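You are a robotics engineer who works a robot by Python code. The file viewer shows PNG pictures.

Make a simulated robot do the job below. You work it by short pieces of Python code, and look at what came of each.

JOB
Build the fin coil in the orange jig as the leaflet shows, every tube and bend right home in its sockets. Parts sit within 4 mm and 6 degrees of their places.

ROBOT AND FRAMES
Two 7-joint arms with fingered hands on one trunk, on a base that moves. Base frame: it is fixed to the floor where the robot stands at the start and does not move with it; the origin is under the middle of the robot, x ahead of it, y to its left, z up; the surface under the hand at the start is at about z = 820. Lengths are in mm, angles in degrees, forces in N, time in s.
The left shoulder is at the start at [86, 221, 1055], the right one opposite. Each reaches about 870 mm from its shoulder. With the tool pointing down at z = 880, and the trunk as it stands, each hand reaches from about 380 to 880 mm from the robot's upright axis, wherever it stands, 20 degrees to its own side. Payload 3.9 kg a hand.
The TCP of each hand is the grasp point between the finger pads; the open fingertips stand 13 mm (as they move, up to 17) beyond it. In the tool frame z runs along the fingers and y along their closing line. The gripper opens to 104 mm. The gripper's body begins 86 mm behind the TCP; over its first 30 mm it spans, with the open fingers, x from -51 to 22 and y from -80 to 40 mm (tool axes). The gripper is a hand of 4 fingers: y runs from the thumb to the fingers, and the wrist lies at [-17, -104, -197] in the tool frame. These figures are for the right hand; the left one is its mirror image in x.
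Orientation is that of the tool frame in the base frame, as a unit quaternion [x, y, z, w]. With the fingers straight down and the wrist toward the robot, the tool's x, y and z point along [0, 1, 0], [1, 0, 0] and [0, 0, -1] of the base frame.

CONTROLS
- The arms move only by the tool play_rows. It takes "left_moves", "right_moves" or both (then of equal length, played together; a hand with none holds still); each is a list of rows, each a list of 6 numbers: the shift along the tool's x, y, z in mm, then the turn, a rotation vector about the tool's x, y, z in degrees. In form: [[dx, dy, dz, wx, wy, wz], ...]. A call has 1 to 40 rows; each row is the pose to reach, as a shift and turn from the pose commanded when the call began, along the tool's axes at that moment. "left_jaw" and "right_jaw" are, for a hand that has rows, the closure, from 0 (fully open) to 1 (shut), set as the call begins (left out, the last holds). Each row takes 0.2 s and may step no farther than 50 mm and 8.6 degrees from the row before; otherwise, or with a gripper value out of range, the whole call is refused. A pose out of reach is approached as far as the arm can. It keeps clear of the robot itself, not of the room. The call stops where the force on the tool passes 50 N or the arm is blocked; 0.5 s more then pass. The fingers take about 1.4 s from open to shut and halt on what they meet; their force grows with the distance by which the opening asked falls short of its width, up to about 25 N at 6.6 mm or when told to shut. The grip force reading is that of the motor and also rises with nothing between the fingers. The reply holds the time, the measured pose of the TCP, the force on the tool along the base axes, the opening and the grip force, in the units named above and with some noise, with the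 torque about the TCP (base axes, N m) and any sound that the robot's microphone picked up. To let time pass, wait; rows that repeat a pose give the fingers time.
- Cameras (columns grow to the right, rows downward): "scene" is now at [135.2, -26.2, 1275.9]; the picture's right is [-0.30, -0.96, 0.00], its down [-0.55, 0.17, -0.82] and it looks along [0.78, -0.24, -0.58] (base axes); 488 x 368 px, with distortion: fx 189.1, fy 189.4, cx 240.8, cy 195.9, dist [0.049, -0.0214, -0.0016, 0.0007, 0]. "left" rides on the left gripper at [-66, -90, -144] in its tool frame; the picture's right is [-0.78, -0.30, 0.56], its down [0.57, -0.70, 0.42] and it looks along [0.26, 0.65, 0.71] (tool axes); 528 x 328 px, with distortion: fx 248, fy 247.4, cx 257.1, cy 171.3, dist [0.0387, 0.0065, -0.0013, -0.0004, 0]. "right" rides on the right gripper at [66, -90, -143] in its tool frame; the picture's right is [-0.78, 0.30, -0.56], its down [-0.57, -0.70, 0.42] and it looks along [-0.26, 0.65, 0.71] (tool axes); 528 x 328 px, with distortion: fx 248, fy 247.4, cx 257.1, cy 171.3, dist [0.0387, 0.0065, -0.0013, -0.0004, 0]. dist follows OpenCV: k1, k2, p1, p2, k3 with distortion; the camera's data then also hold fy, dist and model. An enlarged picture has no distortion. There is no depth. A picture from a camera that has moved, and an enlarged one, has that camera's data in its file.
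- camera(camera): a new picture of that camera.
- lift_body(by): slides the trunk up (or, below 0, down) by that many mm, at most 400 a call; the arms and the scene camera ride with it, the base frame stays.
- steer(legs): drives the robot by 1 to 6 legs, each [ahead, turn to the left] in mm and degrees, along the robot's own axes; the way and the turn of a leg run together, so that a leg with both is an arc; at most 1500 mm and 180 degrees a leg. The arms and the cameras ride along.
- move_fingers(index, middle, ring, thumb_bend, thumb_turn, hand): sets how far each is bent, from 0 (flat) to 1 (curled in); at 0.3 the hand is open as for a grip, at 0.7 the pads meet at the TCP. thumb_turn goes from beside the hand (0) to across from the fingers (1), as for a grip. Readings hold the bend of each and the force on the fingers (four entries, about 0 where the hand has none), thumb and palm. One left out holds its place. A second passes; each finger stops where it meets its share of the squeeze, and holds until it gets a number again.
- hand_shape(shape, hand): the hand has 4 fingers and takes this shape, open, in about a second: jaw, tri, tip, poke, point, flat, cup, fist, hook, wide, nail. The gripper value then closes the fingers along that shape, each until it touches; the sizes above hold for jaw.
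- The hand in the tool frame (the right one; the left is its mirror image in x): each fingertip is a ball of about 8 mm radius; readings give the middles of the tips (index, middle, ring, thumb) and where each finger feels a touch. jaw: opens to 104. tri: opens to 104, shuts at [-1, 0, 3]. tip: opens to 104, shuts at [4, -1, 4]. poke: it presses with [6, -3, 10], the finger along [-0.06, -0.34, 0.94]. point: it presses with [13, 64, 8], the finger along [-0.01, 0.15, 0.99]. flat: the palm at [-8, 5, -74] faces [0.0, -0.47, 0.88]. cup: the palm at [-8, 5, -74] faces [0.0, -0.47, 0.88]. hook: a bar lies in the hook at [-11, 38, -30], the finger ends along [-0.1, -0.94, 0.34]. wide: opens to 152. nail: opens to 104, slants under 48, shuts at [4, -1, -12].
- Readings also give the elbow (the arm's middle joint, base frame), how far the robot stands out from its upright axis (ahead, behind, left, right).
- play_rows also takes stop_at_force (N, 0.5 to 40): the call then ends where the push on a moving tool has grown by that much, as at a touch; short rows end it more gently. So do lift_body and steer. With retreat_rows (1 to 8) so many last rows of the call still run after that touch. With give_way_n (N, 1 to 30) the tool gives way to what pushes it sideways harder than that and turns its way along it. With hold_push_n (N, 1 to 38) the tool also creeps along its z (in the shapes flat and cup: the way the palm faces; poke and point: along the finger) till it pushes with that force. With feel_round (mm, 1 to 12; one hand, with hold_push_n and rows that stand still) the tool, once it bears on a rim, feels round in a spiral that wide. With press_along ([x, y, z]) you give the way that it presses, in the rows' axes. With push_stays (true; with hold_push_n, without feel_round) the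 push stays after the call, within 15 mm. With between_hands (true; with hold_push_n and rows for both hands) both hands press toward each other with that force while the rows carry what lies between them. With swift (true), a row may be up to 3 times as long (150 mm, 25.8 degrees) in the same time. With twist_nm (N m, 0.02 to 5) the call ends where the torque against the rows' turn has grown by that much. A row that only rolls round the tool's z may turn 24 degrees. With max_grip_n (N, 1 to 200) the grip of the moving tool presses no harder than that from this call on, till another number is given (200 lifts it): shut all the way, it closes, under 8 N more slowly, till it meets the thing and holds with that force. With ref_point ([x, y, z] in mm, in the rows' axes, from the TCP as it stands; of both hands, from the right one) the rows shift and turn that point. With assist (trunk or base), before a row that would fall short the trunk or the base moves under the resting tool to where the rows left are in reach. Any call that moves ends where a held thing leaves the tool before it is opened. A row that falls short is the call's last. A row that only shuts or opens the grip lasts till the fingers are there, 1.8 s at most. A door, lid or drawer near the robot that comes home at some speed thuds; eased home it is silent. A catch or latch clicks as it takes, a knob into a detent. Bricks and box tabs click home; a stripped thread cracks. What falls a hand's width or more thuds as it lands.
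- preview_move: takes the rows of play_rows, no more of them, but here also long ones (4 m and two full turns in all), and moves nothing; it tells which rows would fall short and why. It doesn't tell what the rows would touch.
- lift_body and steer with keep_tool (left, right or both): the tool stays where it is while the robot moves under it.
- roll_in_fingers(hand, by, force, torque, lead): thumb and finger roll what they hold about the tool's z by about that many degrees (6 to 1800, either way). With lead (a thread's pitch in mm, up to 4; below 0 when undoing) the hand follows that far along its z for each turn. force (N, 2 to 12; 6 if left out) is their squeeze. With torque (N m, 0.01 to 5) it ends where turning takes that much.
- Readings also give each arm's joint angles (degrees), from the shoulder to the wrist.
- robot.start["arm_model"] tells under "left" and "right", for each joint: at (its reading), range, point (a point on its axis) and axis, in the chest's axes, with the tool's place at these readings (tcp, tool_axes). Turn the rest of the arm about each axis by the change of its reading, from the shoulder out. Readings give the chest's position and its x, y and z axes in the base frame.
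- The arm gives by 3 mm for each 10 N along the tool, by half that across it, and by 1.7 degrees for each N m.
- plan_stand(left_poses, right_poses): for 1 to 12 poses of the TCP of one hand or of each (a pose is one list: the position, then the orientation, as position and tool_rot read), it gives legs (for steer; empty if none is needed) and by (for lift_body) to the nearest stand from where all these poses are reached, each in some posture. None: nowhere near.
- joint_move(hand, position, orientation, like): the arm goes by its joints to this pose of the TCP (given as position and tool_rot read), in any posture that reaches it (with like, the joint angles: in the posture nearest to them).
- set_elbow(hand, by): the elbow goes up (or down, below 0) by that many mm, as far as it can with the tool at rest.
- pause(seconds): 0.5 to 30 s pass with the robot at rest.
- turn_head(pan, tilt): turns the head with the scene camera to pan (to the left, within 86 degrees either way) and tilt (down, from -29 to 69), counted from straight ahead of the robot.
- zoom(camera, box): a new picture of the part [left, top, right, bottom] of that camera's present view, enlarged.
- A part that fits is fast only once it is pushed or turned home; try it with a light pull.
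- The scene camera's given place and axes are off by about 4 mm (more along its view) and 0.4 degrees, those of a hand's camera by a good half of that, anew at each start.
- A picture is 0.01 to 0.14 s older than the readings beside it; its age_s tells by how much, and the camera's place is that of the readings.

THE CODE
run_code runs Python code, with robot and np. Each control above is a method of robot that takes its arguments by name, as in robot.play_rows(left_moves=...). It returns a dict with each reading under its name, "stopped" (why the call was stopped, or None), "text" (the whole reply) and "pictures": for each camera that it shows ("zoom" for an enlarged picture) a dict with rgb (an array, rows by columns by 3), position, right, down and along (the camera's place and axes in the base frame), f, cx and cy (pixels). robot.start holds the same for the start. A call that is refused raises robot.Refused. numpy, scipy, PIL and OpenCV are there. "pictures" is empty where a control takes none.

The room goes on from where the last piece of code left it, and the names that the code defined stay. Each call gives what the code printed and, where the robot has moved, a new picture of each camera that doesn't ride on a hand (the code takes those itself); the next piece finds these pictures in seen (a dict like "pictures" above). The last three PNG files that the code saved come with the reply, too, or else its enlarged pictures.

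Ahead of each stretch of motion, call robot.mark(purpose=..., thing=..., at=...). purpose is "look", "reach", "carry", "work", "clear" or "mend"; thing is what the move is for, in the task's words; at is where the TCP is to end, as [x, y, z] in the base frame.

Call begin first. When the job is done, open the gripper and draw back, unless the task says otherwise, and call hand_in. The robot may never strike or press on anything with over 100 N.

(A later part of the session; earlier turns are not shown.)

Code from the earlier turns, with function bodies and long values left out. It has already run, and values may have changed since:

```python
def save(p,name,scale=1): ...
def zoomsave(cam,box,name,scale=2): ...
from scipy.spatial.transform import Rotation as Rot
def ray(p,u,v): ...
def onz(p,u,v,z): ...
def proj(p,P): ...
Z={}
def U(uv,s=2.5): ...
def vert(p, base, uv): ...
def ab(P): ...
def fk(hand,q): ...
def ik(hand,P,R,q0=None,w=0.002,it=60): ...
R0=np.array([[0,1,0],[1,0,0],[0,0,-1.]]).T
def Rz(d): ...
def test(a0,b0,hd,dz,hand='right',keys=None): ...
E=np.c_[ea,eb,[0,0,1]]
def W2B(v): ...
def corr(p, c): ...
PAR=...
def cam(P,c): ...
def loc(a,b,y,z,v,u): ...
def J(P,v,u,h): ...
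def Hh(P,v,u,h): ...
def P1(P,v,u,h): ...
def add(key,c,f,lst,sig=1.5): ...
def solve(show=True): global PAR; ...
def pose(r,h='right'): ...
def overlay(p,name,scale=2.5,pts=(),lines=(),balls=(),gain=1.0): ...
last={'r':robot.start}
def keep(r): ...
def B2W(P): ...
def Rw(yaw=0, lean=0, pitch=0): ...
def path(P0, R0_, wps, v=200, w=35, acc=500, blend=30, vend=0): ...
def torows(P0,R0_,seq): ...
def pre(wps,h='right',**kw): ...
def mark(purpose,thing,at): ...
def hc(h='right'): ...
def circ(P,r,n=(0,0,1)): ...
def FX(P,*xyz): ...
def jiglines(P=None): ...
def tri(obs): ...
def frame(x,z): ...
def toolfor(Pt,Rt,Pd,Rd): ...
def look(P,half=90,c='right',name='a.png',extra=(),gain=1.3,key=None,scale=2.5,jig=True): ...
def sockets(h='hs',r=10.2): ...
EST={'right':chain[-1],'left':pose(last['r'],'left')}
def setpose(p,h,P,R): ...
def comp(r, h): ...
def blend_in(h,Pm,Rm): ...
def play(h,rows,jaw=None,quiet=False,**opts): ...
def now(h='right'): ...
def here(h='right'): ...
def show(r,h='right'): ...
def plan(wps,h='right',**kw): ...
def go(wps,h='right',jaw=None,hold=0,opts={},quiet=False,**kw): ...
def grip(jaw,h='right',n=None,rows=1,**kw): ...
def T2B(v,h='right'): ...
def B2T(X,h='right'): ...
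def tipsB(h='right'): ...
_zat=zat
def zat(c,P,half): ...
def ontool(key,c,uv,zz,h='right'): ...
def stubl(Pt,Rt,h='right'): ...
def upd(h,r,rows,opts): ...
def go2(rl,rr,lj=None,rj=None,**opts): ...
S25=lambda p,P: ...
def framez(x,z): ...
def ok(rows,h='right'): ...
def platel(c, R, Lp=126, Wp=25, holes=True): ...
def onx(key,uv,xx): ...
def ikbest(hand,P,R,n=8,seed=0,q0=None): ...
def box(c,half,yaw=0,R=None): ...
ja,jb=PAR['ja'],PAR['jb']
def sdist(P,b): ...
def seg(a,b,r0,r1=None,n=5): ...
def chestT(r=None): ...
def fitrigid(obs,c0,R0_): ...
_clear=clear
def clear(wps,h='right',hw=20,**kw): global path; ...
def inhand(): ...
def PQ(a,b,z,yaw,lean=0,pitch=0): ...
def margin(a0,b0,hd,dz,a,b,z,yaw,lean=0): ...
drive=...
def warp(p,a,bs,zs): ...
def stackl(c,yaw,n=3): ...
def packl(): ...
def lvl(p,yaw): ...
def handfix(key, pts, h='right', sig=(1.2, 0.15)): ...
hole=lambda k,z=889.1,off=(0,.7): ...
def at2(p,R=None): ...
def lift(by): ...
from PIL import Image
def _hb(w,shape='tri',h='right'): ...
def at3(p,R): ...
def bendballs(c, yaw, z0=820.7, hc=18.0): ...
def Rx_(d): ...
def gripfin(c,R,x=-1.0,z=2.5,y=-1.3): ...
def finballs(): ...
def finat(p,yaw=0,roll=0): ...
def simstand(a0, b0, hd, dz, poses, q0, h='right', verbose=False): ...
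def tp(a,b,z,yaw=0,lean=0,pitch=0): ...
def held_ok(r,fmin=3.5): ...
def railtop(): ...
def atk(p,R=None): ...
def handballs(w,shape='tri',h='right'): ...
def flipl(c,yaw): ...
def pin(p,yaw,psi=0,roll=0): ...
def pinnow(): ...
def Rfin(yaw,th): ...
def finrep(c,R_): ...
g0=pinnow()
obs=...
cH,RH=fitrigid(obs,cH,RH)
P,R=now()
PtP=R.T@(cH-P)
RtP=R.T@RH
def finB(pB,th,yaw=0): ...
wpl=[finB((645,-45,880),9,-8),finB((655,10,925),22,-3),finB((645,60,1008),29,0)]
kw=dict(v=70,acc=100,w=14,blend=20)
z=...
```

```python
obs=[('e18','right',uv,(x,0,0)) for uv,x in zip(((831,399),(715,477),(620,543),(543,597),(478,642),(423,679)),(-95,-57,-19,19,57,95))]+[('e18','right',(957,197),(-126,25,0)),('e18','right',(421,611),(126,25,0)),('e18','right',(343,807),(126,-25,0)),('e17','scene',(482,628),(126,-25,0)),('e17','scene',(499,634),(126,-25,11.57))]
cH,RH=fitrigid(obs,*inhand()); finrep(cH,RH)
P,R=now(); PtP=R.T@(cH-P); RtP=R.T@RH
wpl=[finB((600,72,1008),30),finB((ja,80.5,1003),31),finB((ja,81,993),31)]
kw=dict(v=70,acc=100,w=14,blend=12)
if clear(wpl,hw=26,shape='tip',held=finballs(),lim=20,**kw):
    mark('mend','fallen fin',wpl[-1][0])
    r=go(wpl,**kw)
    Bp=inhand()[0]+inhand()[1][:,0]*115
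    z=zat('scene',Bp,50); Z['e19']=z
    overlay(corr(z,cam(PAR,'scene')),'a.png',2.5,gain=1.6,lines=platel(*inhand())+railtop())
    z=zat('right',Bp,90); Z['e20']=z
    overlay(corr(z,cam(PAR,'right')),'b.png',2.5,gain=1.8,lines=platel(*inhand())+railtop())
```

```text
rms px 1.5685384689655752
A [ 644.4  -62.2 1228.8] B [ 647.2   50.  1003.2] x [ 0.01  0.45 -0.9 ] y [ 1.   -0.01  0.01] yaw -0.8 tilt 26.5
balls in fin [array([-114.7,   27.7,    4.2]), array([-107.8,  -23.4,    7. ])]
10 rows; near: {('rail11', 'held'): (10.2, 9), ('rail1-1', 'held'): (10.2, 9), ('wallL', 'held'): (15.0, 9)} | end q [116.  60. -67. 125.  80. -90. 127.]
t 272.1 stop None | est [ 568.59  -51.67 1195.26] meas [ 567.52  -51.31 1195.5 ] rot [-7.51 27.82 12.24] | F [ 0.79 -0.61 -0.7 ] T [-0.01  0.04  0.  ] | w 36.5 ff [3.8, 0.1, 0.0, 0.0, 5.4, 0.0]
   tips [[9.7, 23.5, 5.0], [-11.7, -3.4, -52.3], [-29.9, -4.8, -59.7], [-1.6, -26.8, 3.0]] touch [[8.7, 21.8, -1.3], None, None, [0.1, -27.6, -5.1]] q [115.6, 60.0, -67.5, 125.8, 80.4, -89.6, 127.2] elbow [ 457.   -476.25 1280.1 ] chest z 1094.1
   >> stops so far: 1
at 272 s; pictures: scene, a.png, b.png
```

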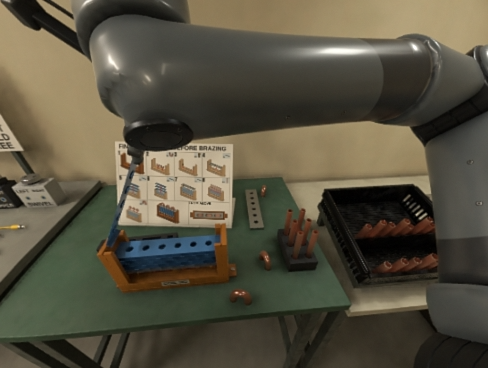

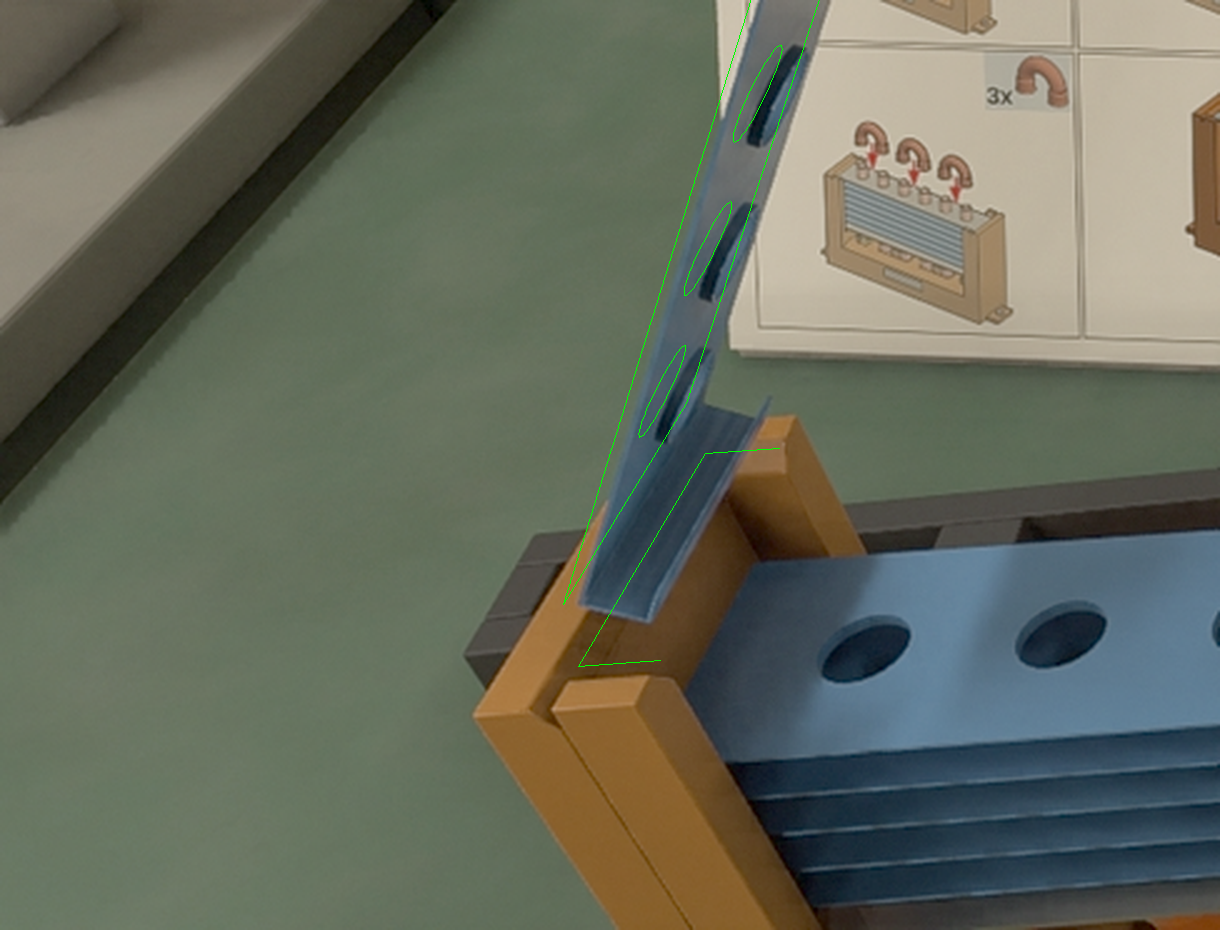

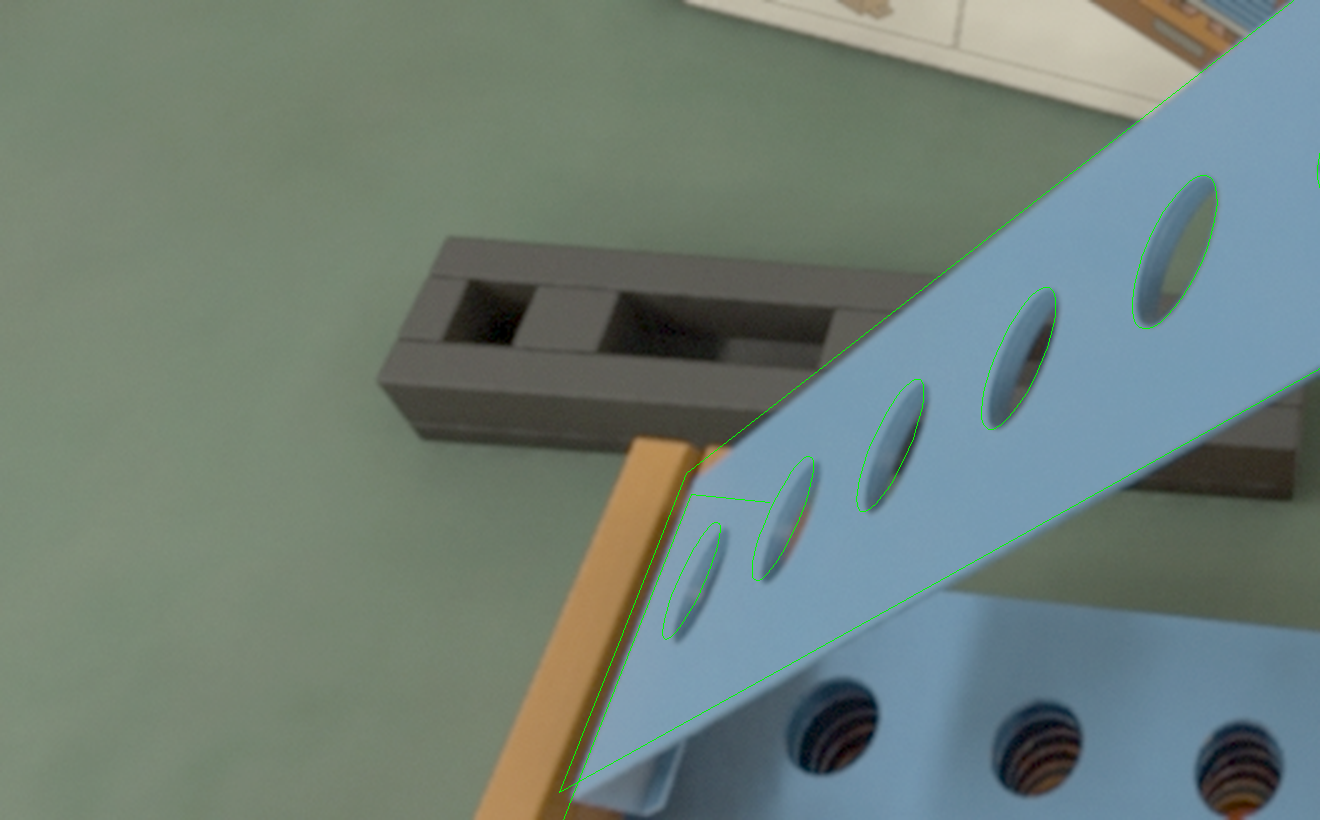

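```python
obs=[('e20','right',uv,(x,0,0)) for uv,x in zip(((1177,253),(1022,359),(895,448),(787,522),(699,585)),(-57,-19,19,57,95))]+[('e20','right',(696,478),(126,25,0)),('e20','right',(572,797),(126,-25,0)),('e20','right',(662,815),(126,-25,11.57)),('e19','scene',(580,605),(126,-25,0)),('e19','scene',(650,622),(126,-25,11.57)),('e19','scene',(770,397),(118,25,11.57))]
cH,RH=fitrigid(obs,*inhand()); finrep(cH,RH)
P,R=now(); PtP=R.T@(cH-P); RtP=R.T@RH
th=30.5
wpl=[finB((ja,82.8,987),th),finB((ja,82.8,970),th),finB((ja,82.8,952.5),th)]
mark('mend','fallen fin',wpl[-1][0])
r=go(wpl,v=22,acc=80,w=6,blend=3,opts=dict(stop_at_force=1.8))
finrep(*inhand())
Bp=inhand()[0]+inhand()[1][:,0]*115
z=zat('scene',Bp,50); Z['e21']=z
overlay(corr(z,cam(PAR,'scene')),'a.png',2.5,gain=1.6,lines=platel(*inhand()))
z=zat('right',Bp,90); Z['e22']=z
overlay(corr(z,cam(PAR,'right')),'b.png',2.5,gain=1.8,lines=platel(*inhand()))
```

```text
rms px 3.32091634797419
A [ 565.4  -48.3 1210.9] B [565.8  79.  993.4] x [ 0.    0.51 -0.86] y [1.   0.02 0.01] yaw 1.3 tilt 30.3
balls in fin [array([-113.3,   28.3,    6.2]), array([-106.5,  -22.8,    7.5])]
t 274.7 stop None | est [ 569.6   -48.85 1154.37] meas [ 569.12  -49.61 1154.9 ] rot [-6.89 27.85 13.66] | F [ 0.12 -1.53  2.  ] T [0.01 0.02 0.01] | w 36.5 ff [3.6, 0.1, 0.0, 0.0, 4.8, 0.0]
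   tips [[9.7, 23.5, 5.0], [-11.7, -3.4, -52.3], [-29.9, -4.8, -59.7], [-1.6, -26.8, 3.0]] touch [[8.5, 22.1, -0.9], None, None, [-0.2, -26.8, -5.7]] q [113.1, 59.4, -70.9, 129.4, 76.6, -88.0, 132.1] elbow [ 463.76 -472.58 1268.2 ] chest z 1095.4
   >> stops so far: 1
A [ 566.7  -45.4 1170.1] B [566.3  82.6 953. ] x [-0.    0.51 -0.86] y [ 1.  0. -0.] yaw 0.1 tilt 30.5
balls in fin [array([-113.3,   28.3,    6.2]), array([-106.5,  -22.8,    7.5])]
at 275 s; pictures: scene, a.png, b.png
```

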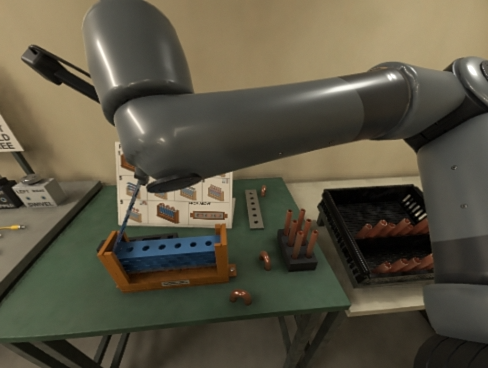

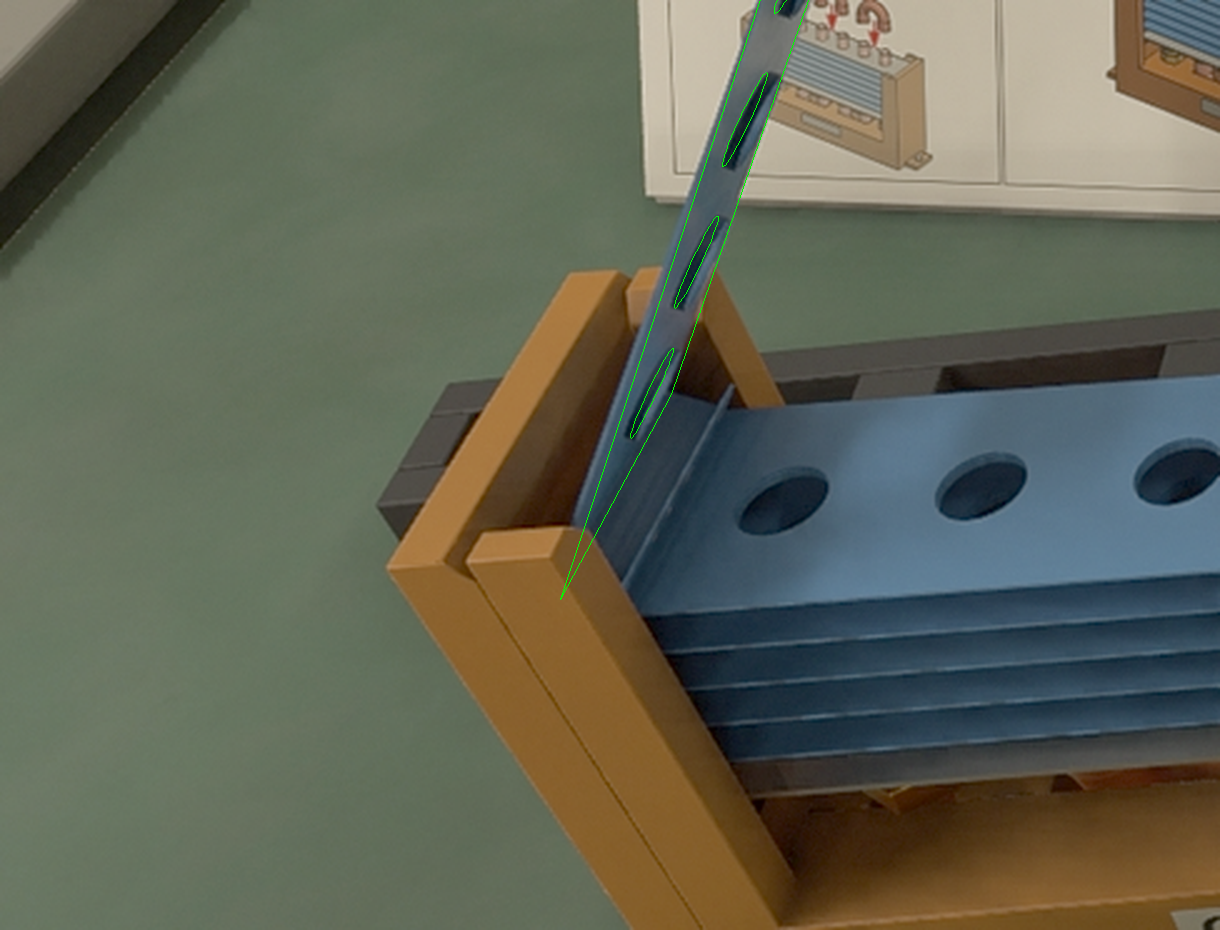

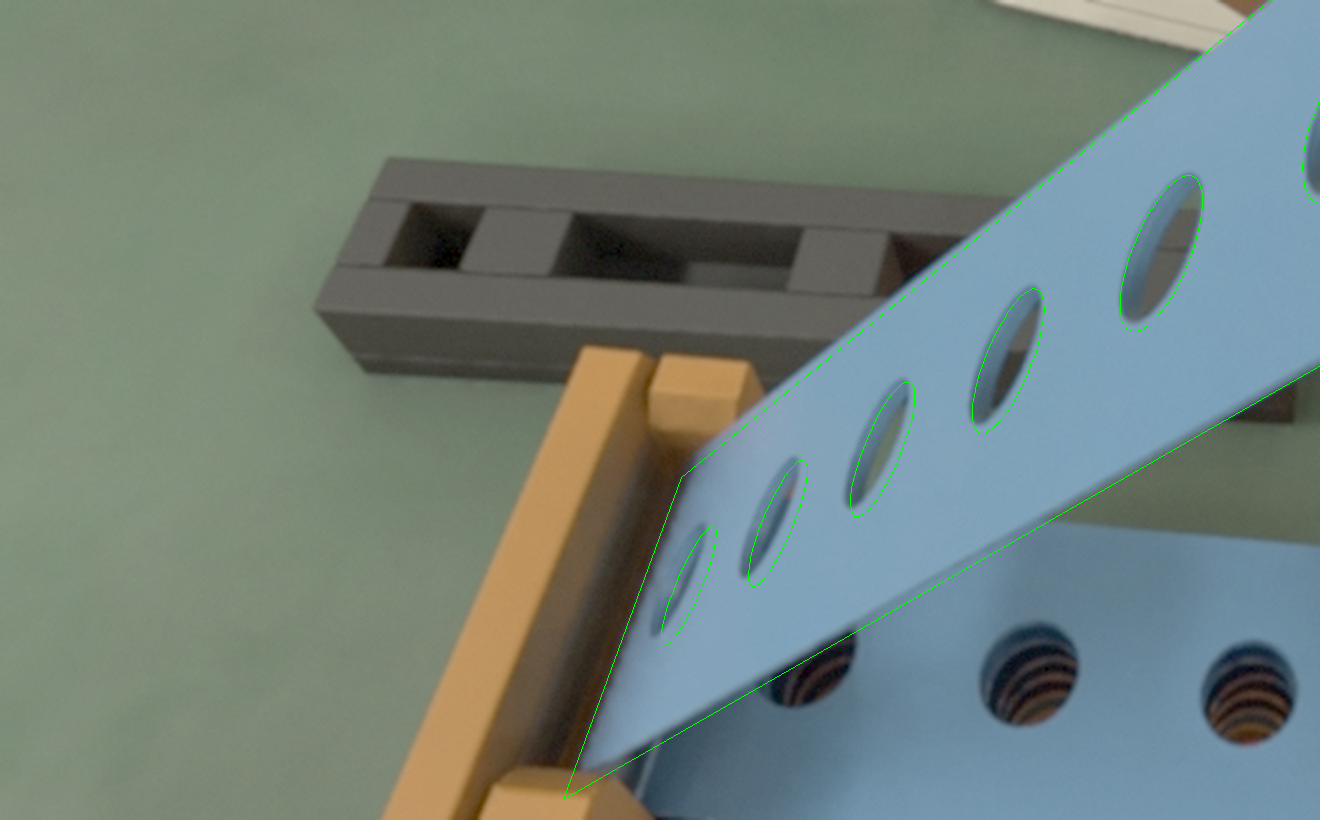

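```python
Gf=np.array([-119,0,6.]); P,R=EST['right']; Gt=PtP+RtP@Gf; Rstart=R.copy(); g_now=B2W(P+R@Gt)
def garc(th):
    Rd_=Rfin(0,th); pB=np.array([ja,84.0,947+11.57*np.sin(np.radians(th))]); return pB+B2W(Rd_@(Gf-[126,0,0]))
off=g_now-garc(30.5); print(g_now,off, B2W(Rfin(0,30.5).T@W2B(off)) if False else Rfin(0,30.5).T@W2B(off))
offf=Rfin(0,30.5).T@W2B(off); offf[0]-=0.8; offf[1:]=0
def arcpose(th,dl):
    R_=Rot.from_rotvec(-W2B([1,0,0])*np.radians(dl)).as_matrix()@Rstart   # dl>0 leans the hand back to the left
    g=garc(th)+B2W(Rfin(0,th)@offf); return (g-B2W(R_@Gt),R_)
print(Rot.from_matrix((E@R0).T@arcpose(78,28)[1]).as_rotvec(degrees=True),arcpose(78,28)[0])
ths=np.arange(33,79,3.); dls=np.interp(ths,[30,42,78],[0,2,29])
wpa=[arcpose(t,d) for t,d in zip(ths,dls)]
clear(wpa,hw=26,shape='tip',lim=25,v=60,acc=100,w=14,blend=8)
```

```text
[ 566.76  -46.65 1160.37] [-0.04 -1.14 -0.56] [-0.09 -0.04  1.26]
[-9.89  0.01 11.47] [ 569.68 -162.47  998.58]
20 rows; near: {('rail-1-1', 'thumb'): (5.9, 19), ('wallR', 'thumb'): (9.1, 19), ('wallR', 'index'): (15.4, 19), ('rail-11', 'index'): (13.3, 19)} | end q [106.  63. -88. 143.  66. -99. 125.]
at 275 s; pictures: scene
```

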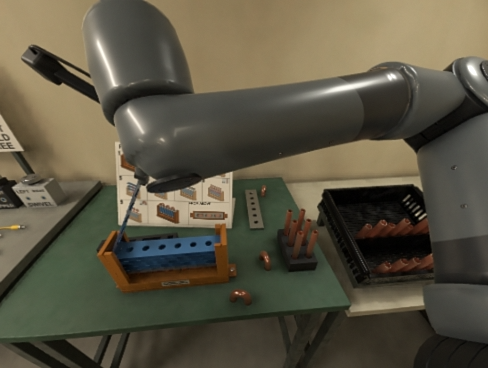

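```python
ths=np.arange(33,79,3.); dls=np.interp(ths,[30,42,78],[0,3,35]); wpa=[arcpose(t,d) for t,d in zip(ths,dls)]
mark('mend','fallen fin',wpa[-1][0])
r=go(wpa[:9],v=55,acc=80,w=14,blend=8)
th=ths[8]; Rd_=Rfin(0,th); cA=W2B([ja,84.0,947+11.57*np.sin(np.radians(th))])-126*Rd_[:,0]
z=zat('scene',cA+Rd_[:,0]*60,110); Z['e23']=z
overlay(corr(z,cam(PAR,'scene')),'a.png',2.5,gain=1.6,lines=platel(cA,Rd_))
z=zat('right',cA-Rd_[:,0]*60,150); Z['e24']=z
overlay(corr(z,cam(PAR,'right')),'b.png',2.5,gain=1.8,lines=platel(cA,Rd_))
```

```text
t 277.8 stop None | est [ 570.24 -129.5  1079.93] meas [ 570.39 -129.25 1079.6 ] rot [-8.62 11.61 12.42] | F [-0.18  0.26  0.4 ] T [-0.01 -0.02 -0.03] | w 34.6 ff [1.9, 0.0, 0.1, 0.0, 2.1, 0.0]
   tips [[8.7, 22.6, 3.7], [-11.7, -3.4, -52.3], [-29.9, -4.8, -59.7], [-1.4, -24.1, 1.6]] touch [[7.3, 22.6, -3.8], None, None, [-0.5, -26.6, -10.6]] q [109.8, 66.9, -76.9, 139.8, 75.2, -93.6, 124.5] elbow [ 455.8  -509.21 1255.2 ] chest z 1093.7
   >> stops so far: 1
at 278 s; pictures: scene, a.png, b.png
```

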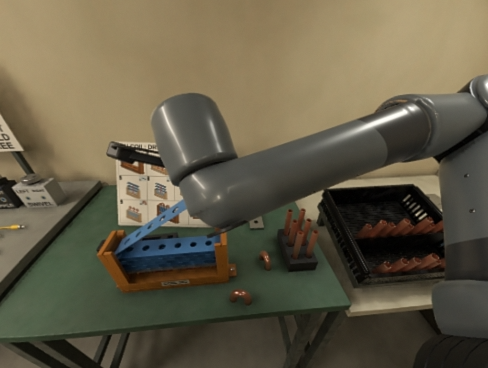

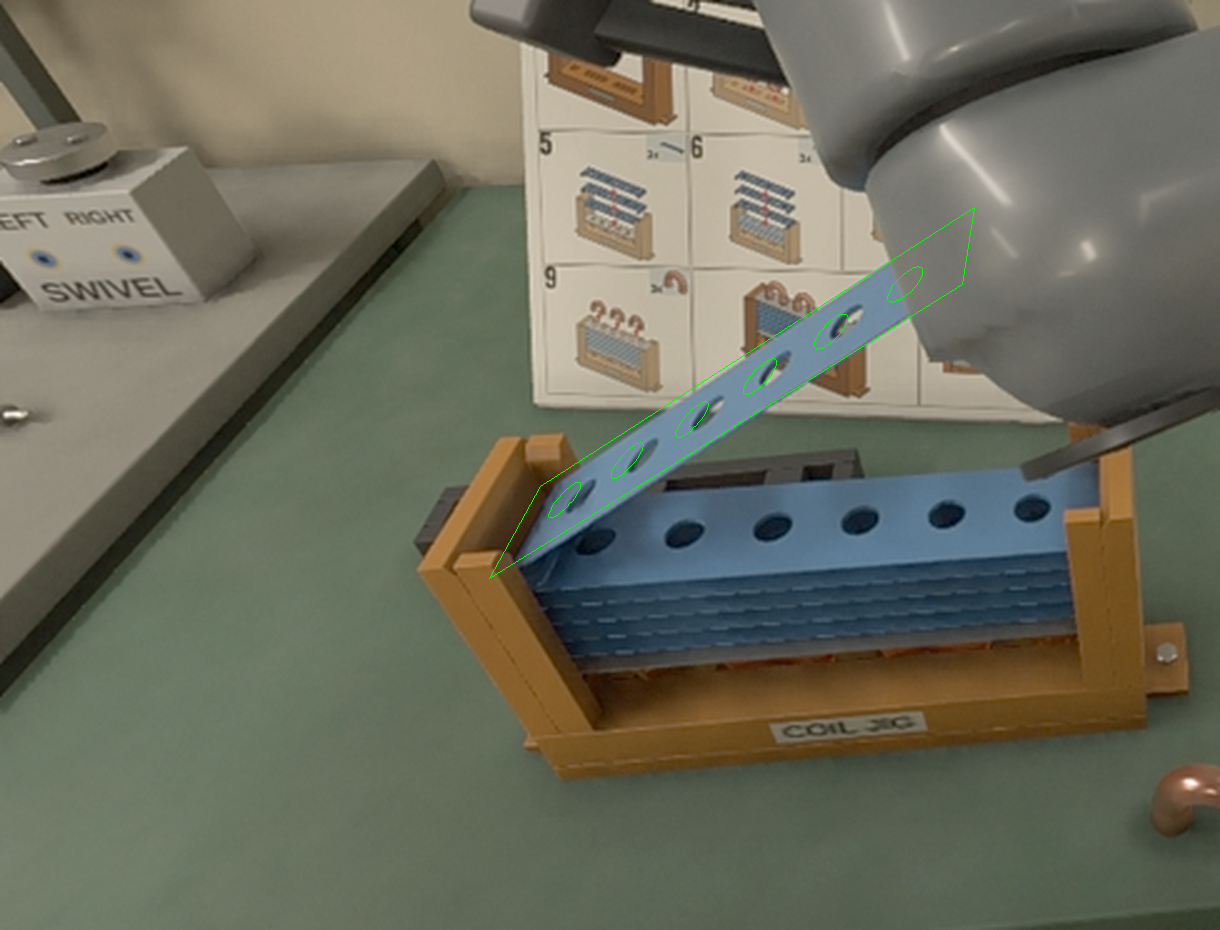

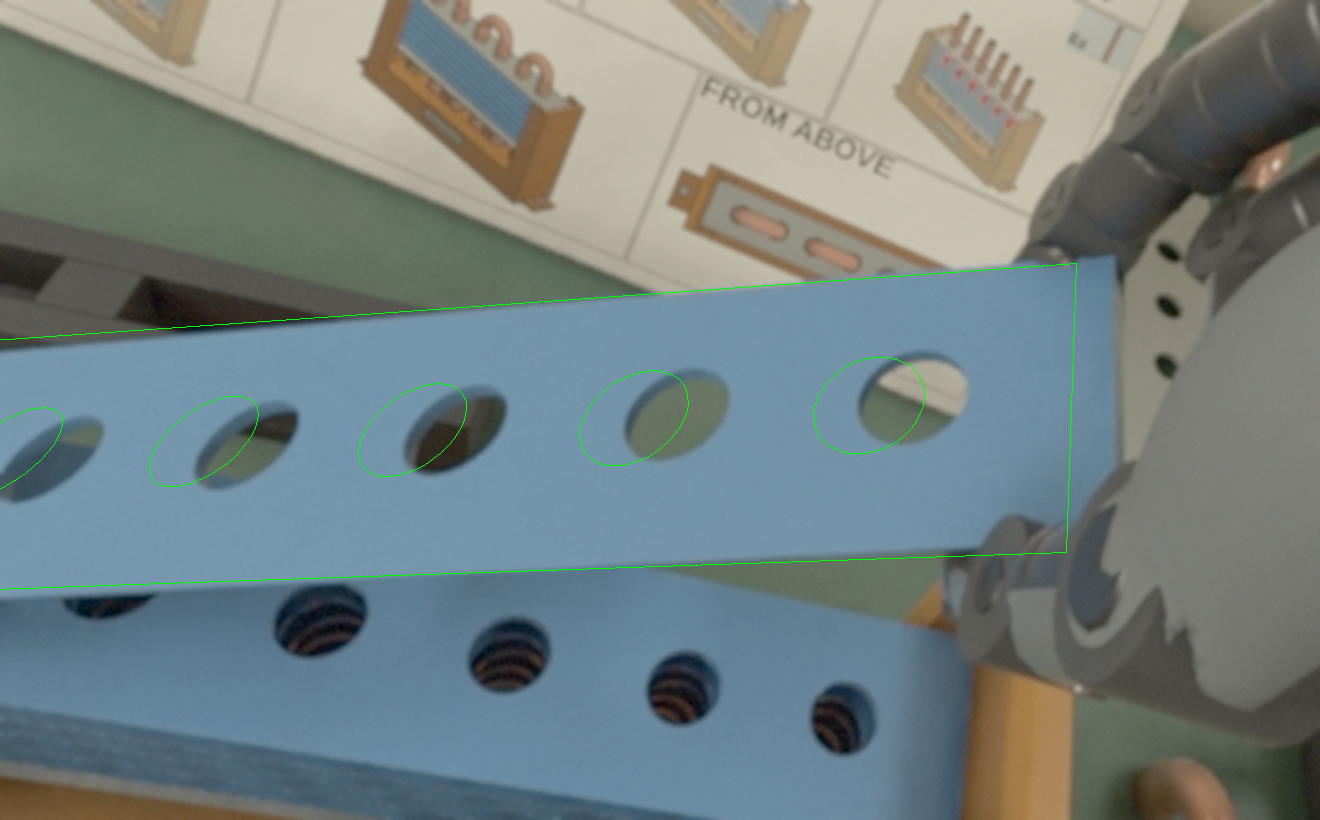

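```python
obs=[('e24','right',uv,(x,0,0)) for uv,x in zip(((914,397),(677,414),(455,429),(246,445),(50,459)),(-95,-57,-19,19,57))]+[('e24','right',(1116,256),(-126,25,0))]+[('e23','scene',uv,(x,0,0)) for uv,x in zip(((847,321),(774,367),(706,412),(642,455),(580,496)),(-57,-19,19,57,95))]
cH,RH=fitrigid(obs,cA,Rd_); finrep(cH,RH)
for y in (-25,25): print(B2W(cH+RH@np.array([126,y,0])).round(1),B2W(cH+RH@np.array([126,y,11.57])).round(1))
P,R=now(); print([ (RH.T@(P+R@np.array(t)-cH)).round(1) for t in last['r']['right_touch'] if t is not None])
```

```text
rms px 1.1209406199408174
A [ 567.6 -132.7 1098.5] B [565.6  76.6 958.2] x [-0.01  0.83 -0.56] y [ 1.   -0.01 -0.02] yaw -0.3 tilt 56.1
balls in fin [array([-110.6,   27.2,   10. ]), array([-106.4,  -20.2,   15.6])]
[540.6  76.7 958.7] [540.4  70.2 949.1]
[590.6  76.4 957.7] [590.4  70.  948. ]
[array([-116.7,   25.5,    5.8]), array([-113.5,  -24.7,    6.5])]
at 278 s; pictures: none, as the robot has not moved
```

```python
P,R=EST['right']; Gt=R.T@(cH+RH@np.array([-115,0,6.])-P); Rstart=R.copy(); print(Gt)
def arcpose2(th,dl,xg,zg):
    R_=Rot.from_rotvec(-W2B([1,0,0])*np.radians(dl)).as_matrix()@Rstart
    pB=np.array([ja,84.2,947+11.57*np.sin(np.radians(th))]); g=pB+B2W(Rfin(0,th)@np.array([xg-126,0,zg]))
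    return (g-B2W(R_@Gt),R_)
wpa=[arcpose2(59,2,-117,6),arcpose2(64,7,-111,5),arcpose2(69,12,-105,4),arcpose2(74,16,-101,3)]
print(B2W(P+R@Gt),[ (w_[0]+B2W(w_[1]@Gt)).round(1) for w_ in wpa])
if clear(wpa,hw=24,shape='tip',lim=25,v=40,acc=80,w=12,blend=8):
    r=go(wpa,v=40,acc=80,w=12,blend=8)
    th=74; Rd_=Rfin(0,th); cA=W2B([ja,84.2,947+11.57*np.sin(np.radians(th))])-126*Rd_[:,0]
    z=zat('scene',cA+Rd_[:,0]*60,110); Z['e25']=z
    overlay(corr(z,cam(PAR,'scene')),'a.png',2.5,gain=1.6,lines=platel(cA,Rd_))
    z=zat('right',cA-Rd_[:,0]*70,130); Z['e26']=z
    overlay(corr(z,cam(PAR,'right')),'b.png',2.5,gain=1.8,lines=platel(cA,Rd_)+railtop())
```

```text
[ 3.48 -2.41 -7.27]
[ 567.37 -126.95 1087.42] [array([ 566.8, -127.2, 1076.9]), array([ 566.8, -131. , 1056.8]), array([ 566.8, -132.9, 1036.9]), array([ 566.8, -134.8, 1017.8])]
12 rows; near: {('rail-1-1', 'thumb'): (24.8, 11)} | end q [ 109.   56.  -87.  138.   71. -101.  123.]
t 280.7 stop None | est [ 569.46 -139.85 1010.84] meas [ 569.3  -140.89 1010.9 ] rot [-10.35  -4.32  11.01] | F [ 0.45 -0.5   0.1 ] T [-0.    0.01 -0.01] | w 30.9 ff [1.1, 0.5, 0.1, 0.0, 1.1, 0.1]
   tips [[8.7, 22.6, 3.7], [-10.9, -4.6, -49.3], [-29.5, -6.7, -55.5], [-1.4, -24.1, 1.6]] touch [[8.7, 23.4, -13.9], [-13.6, 0.7, -23.5], None, [1.9, -26.0, -22.4]] q [109.3, 56.6, -87.2, 138.2, 70.2, -101.5, 123.3] elbow [ 483.79 -464.02 1246.2 ] chest z 1093.8
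   >> stops so far: 1
at 281 s; pictures: scene, a.png, b.png
```

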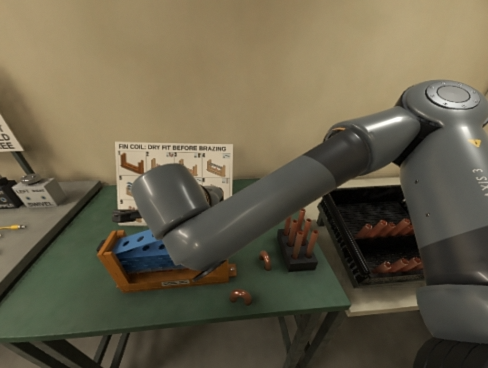

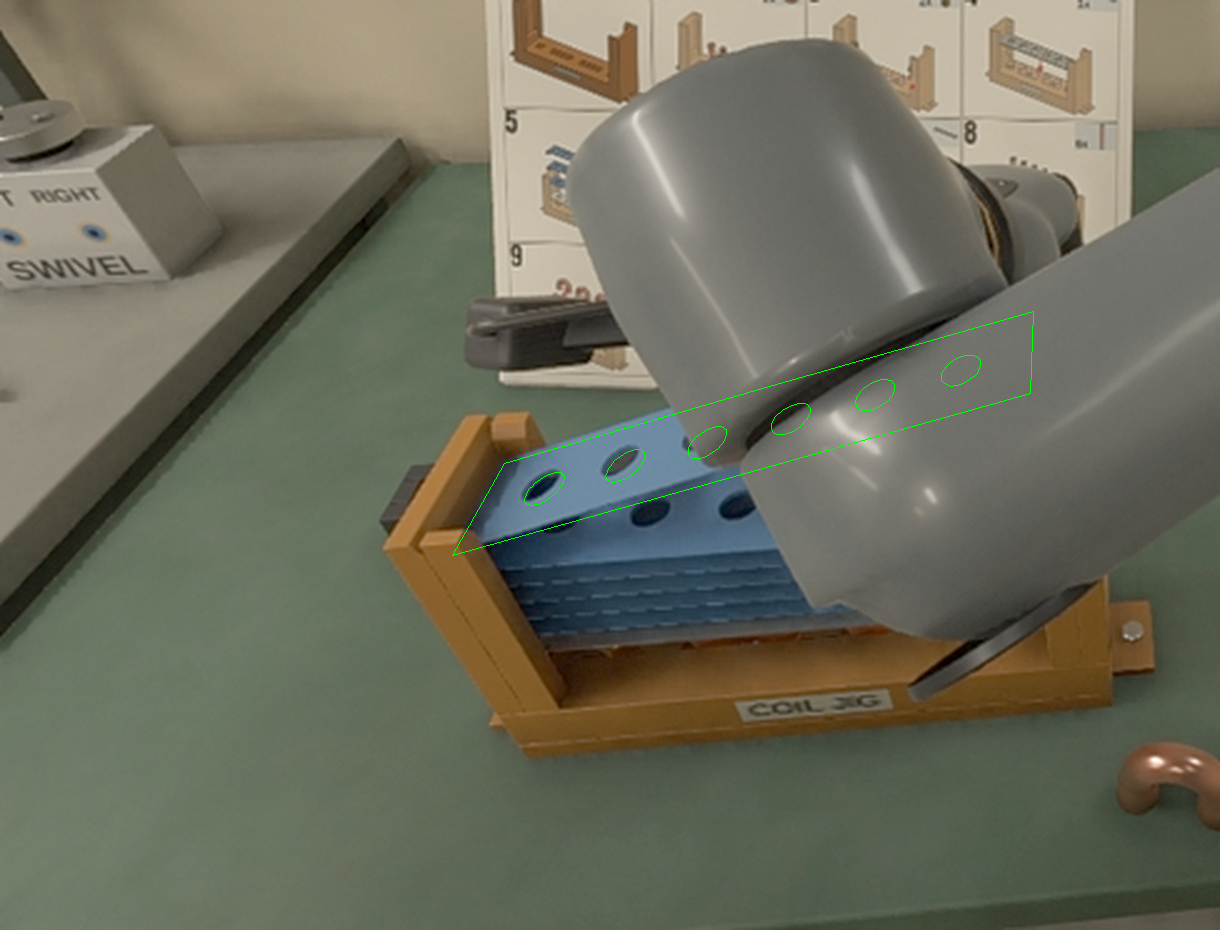

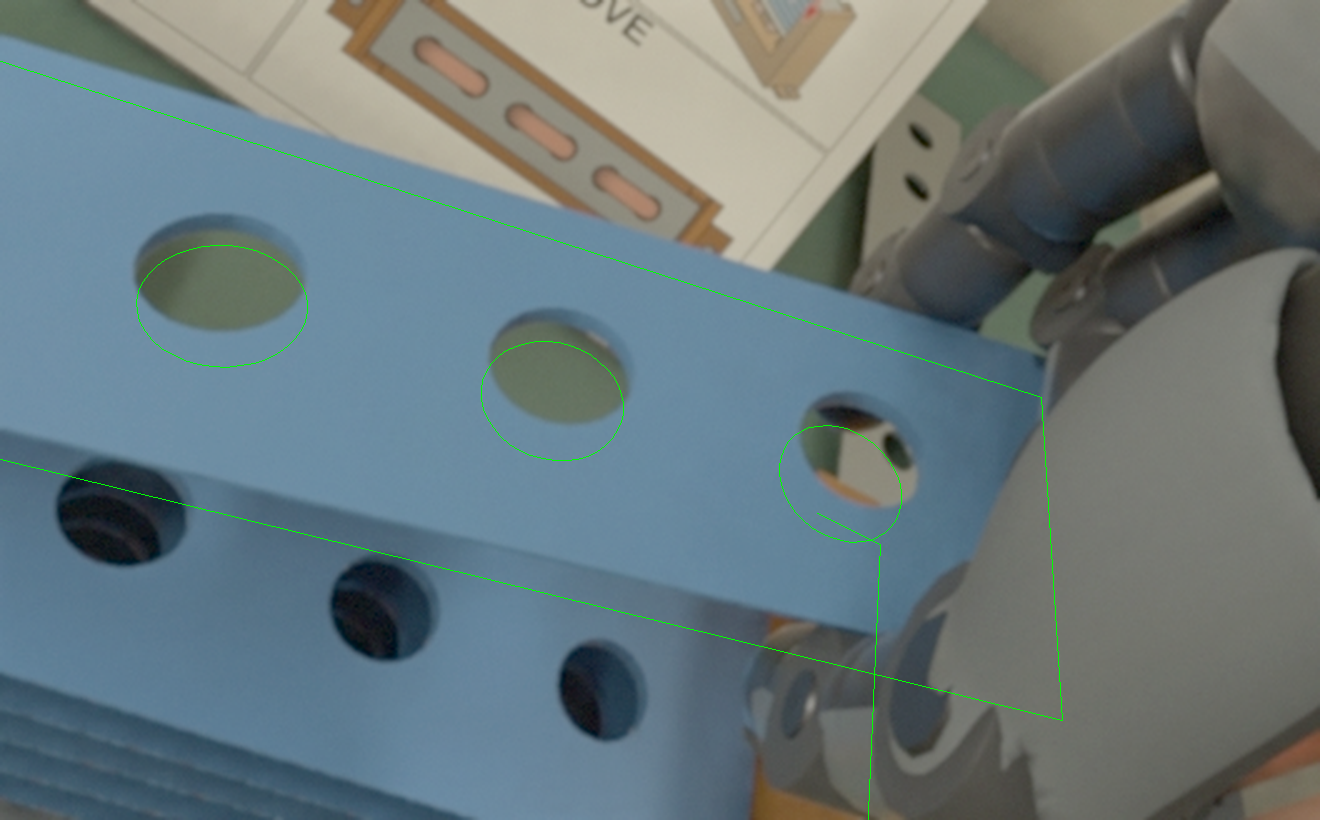

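View /tmp

```text
4.0K	/tmp
```

```python
import inspect
import os
print(os.getcwd())
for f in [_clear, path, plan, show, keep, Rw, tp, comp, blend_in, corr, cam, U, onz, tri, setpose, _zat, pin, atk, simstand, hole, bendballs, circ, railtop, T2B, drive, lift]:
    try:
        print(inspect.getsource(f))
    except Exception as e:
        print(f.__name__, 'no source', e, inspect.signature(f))
r=last['r']; print(r['text'])
Image.fromarray(Z['e25']['rgb']).resize((1220,920),Image.LANCZOS).save('a.png')
Image.fromarray(Z['e26']['rgb']).resize((1320,820),Image.LANCZOS).save('b.png')
```

```text
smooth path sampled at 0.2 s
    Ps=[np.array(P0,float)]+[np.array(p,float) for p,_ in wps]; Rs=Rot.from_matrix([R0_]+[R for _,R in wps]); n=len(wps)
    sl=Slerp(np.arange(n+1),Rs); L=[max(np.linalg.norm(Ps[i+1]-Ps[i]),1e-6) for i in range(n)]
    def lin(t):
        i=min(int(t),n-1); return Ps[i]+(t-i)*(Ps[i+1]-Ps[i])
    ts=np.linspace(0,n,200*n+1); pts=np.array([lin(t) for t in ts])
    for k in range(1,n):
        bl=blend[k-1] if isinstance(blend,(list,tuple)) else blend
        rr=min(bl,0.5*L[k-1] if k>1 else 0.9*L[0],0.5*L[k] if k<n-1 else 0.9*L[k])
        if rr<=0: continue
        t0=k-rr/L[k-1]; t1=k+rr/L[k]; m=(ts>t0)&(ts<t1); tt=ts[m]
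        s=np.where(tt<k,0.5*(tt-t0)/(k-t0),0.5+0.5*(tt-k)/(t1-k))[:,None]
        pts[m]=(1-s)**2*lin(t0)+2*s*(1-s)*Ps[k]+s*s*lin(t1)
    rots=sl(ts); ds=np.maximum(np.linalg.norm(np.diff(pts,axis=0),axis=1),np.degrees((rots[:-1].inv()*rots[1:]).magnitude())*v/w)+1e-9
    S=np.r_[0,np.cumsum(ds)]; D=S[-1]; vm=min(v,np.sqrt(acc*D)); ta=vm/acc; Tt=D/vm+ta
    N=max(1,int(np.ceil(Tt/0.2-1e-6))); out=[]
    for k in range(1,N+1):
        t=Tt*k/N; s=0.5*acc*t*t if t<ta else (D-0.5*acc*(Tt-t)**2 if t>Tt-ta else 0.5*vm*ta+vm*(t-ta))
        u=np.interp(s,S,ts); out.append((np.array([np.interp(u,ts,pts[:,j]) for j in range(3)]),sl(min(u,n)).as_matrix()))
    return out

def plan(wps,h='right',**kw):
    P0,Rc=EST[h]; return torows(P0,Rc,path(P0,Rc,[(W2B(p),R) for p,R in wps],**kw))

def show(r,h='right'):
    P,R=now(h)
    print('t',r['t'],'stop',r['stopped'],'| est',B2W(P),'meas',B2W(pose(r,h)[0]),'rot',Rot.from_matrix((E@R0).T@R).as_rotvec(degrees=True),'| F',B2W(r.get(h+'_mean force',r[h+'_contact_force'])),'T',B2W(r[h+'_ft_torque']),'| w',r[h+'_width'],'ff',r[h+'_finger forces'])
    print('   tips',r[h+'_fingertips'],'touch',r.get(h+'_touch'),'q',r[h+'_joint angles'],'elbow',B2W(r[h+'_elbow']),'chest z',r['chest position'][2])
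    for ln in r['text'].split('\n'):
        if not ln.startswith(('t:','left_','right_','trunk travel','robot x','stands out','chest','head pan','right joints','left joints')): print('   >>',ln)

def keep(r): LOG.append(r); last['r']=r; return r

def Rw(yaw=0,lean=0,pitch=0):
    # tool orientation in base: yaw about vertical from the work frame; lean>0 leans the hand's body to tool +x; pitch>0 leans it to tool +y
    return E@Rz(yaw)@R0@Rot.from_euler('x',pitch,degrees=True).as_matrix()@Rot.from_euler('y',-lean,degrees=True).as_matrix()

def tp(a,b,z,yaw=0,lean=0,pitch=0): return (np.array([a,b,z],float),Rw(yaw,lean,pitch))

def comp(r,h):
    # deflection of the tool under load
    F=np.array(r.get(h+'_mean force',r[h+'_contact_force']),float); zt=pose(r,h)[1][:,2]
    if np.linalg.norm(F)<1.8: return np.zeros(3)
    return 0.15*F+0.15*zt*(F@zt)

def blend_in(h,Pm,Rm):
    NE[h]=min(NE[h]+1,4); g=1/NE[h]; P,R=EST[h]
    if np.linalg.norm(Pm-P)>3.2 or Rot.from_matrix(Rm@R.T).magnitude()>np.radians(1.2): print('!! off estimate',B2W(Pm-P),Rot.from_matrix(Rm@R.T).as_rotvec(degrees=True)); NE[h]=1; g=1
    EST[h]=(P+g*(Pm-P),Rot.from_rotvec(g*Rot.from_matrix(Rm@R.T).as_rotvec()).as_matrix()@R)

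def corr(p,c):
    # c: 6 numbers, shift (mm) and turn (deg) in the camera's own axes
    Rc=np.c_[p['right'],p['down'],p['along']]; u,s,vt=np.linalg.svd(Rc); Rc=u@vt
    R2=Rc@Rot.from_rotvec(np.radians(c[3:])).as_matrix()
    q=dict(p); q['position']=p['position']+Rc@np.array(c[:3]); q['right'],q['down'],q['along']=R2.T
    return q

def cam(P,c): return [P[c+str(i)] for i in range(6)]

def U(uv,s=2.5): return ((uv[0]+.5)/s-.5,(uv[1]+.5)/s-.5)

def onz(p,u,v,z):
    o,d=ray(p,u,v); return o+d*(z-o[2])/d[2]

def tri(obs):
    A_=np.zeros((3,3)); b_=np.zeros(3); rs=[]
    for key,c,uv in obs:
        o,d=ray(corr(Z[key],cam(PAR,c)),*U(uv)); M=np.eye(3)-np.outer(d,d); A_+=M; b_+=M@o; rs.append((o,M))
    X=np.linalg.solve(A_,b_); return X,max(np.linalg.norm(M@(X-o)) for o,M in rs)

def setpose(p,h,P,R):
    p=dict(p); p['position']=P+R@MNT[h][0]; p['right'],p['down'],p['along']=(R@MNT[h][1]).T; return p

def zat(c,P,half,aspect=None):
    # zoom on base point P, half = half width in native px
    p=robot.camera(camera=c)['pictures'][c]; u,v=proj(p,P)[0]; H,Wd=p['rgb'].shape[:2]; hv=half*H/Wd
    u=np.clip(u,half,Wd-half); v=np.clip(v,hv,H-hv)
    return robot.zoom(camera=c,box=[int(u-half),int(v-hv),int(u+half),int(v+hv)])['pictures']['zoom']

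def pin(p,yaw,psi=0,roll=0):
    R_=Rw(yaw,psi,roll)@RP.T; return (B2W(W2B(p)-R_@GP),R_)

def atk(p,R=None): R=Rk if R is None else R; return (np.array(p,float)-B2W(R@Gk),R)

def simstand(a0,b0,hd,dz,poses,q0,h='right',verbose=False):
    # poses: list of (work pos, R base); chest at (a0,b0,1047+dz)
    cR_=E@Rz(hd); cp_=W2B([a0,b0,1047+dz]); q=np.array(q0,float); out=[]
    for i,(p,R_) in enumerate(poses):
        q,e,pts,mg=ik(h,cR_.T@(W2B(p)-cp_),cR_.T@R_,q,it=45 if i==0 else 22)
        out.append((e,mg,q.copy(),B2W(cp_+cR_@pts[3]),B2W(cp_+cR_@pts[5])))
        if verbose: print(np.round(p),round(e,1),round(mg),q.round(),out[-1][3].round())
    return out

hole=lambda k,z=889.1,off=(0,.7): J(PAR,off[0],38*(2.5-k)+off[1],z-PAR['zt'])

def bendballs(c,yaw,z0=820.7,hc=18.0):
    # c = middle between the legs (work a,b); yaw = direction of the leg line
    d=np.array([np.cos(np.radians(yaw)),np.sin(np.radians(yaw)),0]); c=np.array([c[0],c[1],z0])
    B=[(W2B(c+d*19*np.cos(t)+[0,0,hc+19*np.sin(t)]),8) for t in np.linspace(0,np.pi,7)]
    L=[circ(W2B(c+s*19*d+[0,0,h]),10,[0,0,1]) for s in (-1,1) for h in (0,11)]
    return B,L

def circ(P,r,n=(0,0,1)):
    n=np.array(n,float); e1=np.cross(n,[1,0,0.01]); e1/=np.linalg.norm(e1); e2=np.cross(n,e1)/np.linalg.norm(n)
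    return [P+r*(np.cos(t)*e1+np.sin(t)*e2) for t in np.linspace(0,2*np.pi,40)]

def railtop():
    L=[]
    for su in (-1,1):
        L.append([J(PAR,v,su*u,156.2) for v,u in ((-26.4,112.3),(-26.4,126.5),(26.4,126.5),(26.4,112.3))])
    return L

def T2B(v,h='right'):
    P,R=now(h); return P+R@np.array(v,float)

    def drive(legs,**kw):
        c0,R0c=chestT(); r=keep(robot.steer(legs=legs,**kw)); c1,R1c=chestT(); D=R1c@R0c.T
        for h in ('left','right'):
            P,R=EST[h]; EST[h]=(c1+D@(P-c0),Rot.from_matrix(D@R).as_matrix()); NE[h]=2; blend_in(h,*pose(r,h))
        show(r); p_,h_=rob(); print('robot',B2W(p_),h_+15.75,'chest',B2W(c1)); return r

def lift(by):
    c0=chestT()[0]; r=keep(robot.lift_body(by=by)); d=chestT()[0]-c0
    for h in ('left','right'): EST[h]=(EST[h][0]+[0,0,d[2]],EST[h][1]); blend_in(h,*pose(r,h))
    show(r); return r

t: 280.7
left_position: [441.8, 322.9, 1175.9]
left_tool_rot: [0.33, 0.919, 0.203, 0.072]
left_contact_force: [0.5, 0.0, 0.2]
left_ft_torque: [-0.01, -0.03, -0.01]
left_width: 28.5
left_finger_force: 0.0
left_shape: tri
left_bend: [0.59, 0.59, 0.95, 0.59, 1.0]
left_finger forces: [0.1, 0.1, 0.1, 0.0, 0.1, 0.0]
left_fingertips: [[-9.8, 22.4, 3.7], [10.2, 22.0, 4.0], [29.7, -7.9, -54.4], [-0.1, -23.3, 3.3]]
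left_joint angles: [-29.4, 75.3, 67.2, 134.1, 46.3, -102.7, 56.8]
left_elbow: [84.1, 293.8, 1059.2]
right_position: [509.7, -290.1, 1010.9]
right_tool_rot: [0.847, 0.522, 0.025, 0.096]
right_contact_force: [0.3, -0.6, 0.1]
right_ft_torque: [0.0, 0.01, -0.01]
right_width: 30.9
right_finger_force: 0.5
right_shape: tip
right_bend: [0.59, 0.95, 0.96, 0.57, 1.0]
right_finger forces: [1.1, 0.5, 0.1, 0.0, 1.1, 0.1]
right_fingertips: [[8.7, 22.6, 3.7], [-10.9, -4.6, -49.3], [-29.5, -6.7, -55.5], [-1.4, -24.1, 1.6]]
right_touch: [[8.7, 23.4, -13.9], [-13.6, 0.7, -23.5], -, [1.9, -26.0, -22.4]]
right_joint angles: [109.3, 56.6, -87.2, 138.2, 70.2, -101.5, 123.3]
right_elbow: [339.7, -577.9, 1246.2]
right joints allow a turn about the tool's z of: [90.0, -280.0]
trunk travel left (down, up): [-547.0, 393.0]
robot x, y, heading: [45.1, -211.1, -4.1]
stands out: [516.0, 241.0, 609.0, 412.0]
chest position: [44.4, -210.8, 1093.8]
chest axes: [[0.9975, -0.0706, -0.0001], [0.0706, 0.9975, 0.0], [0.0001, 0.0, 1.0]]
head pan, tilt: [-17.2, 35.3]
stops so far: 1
at 281 s; pictures: a.png, b.png
```

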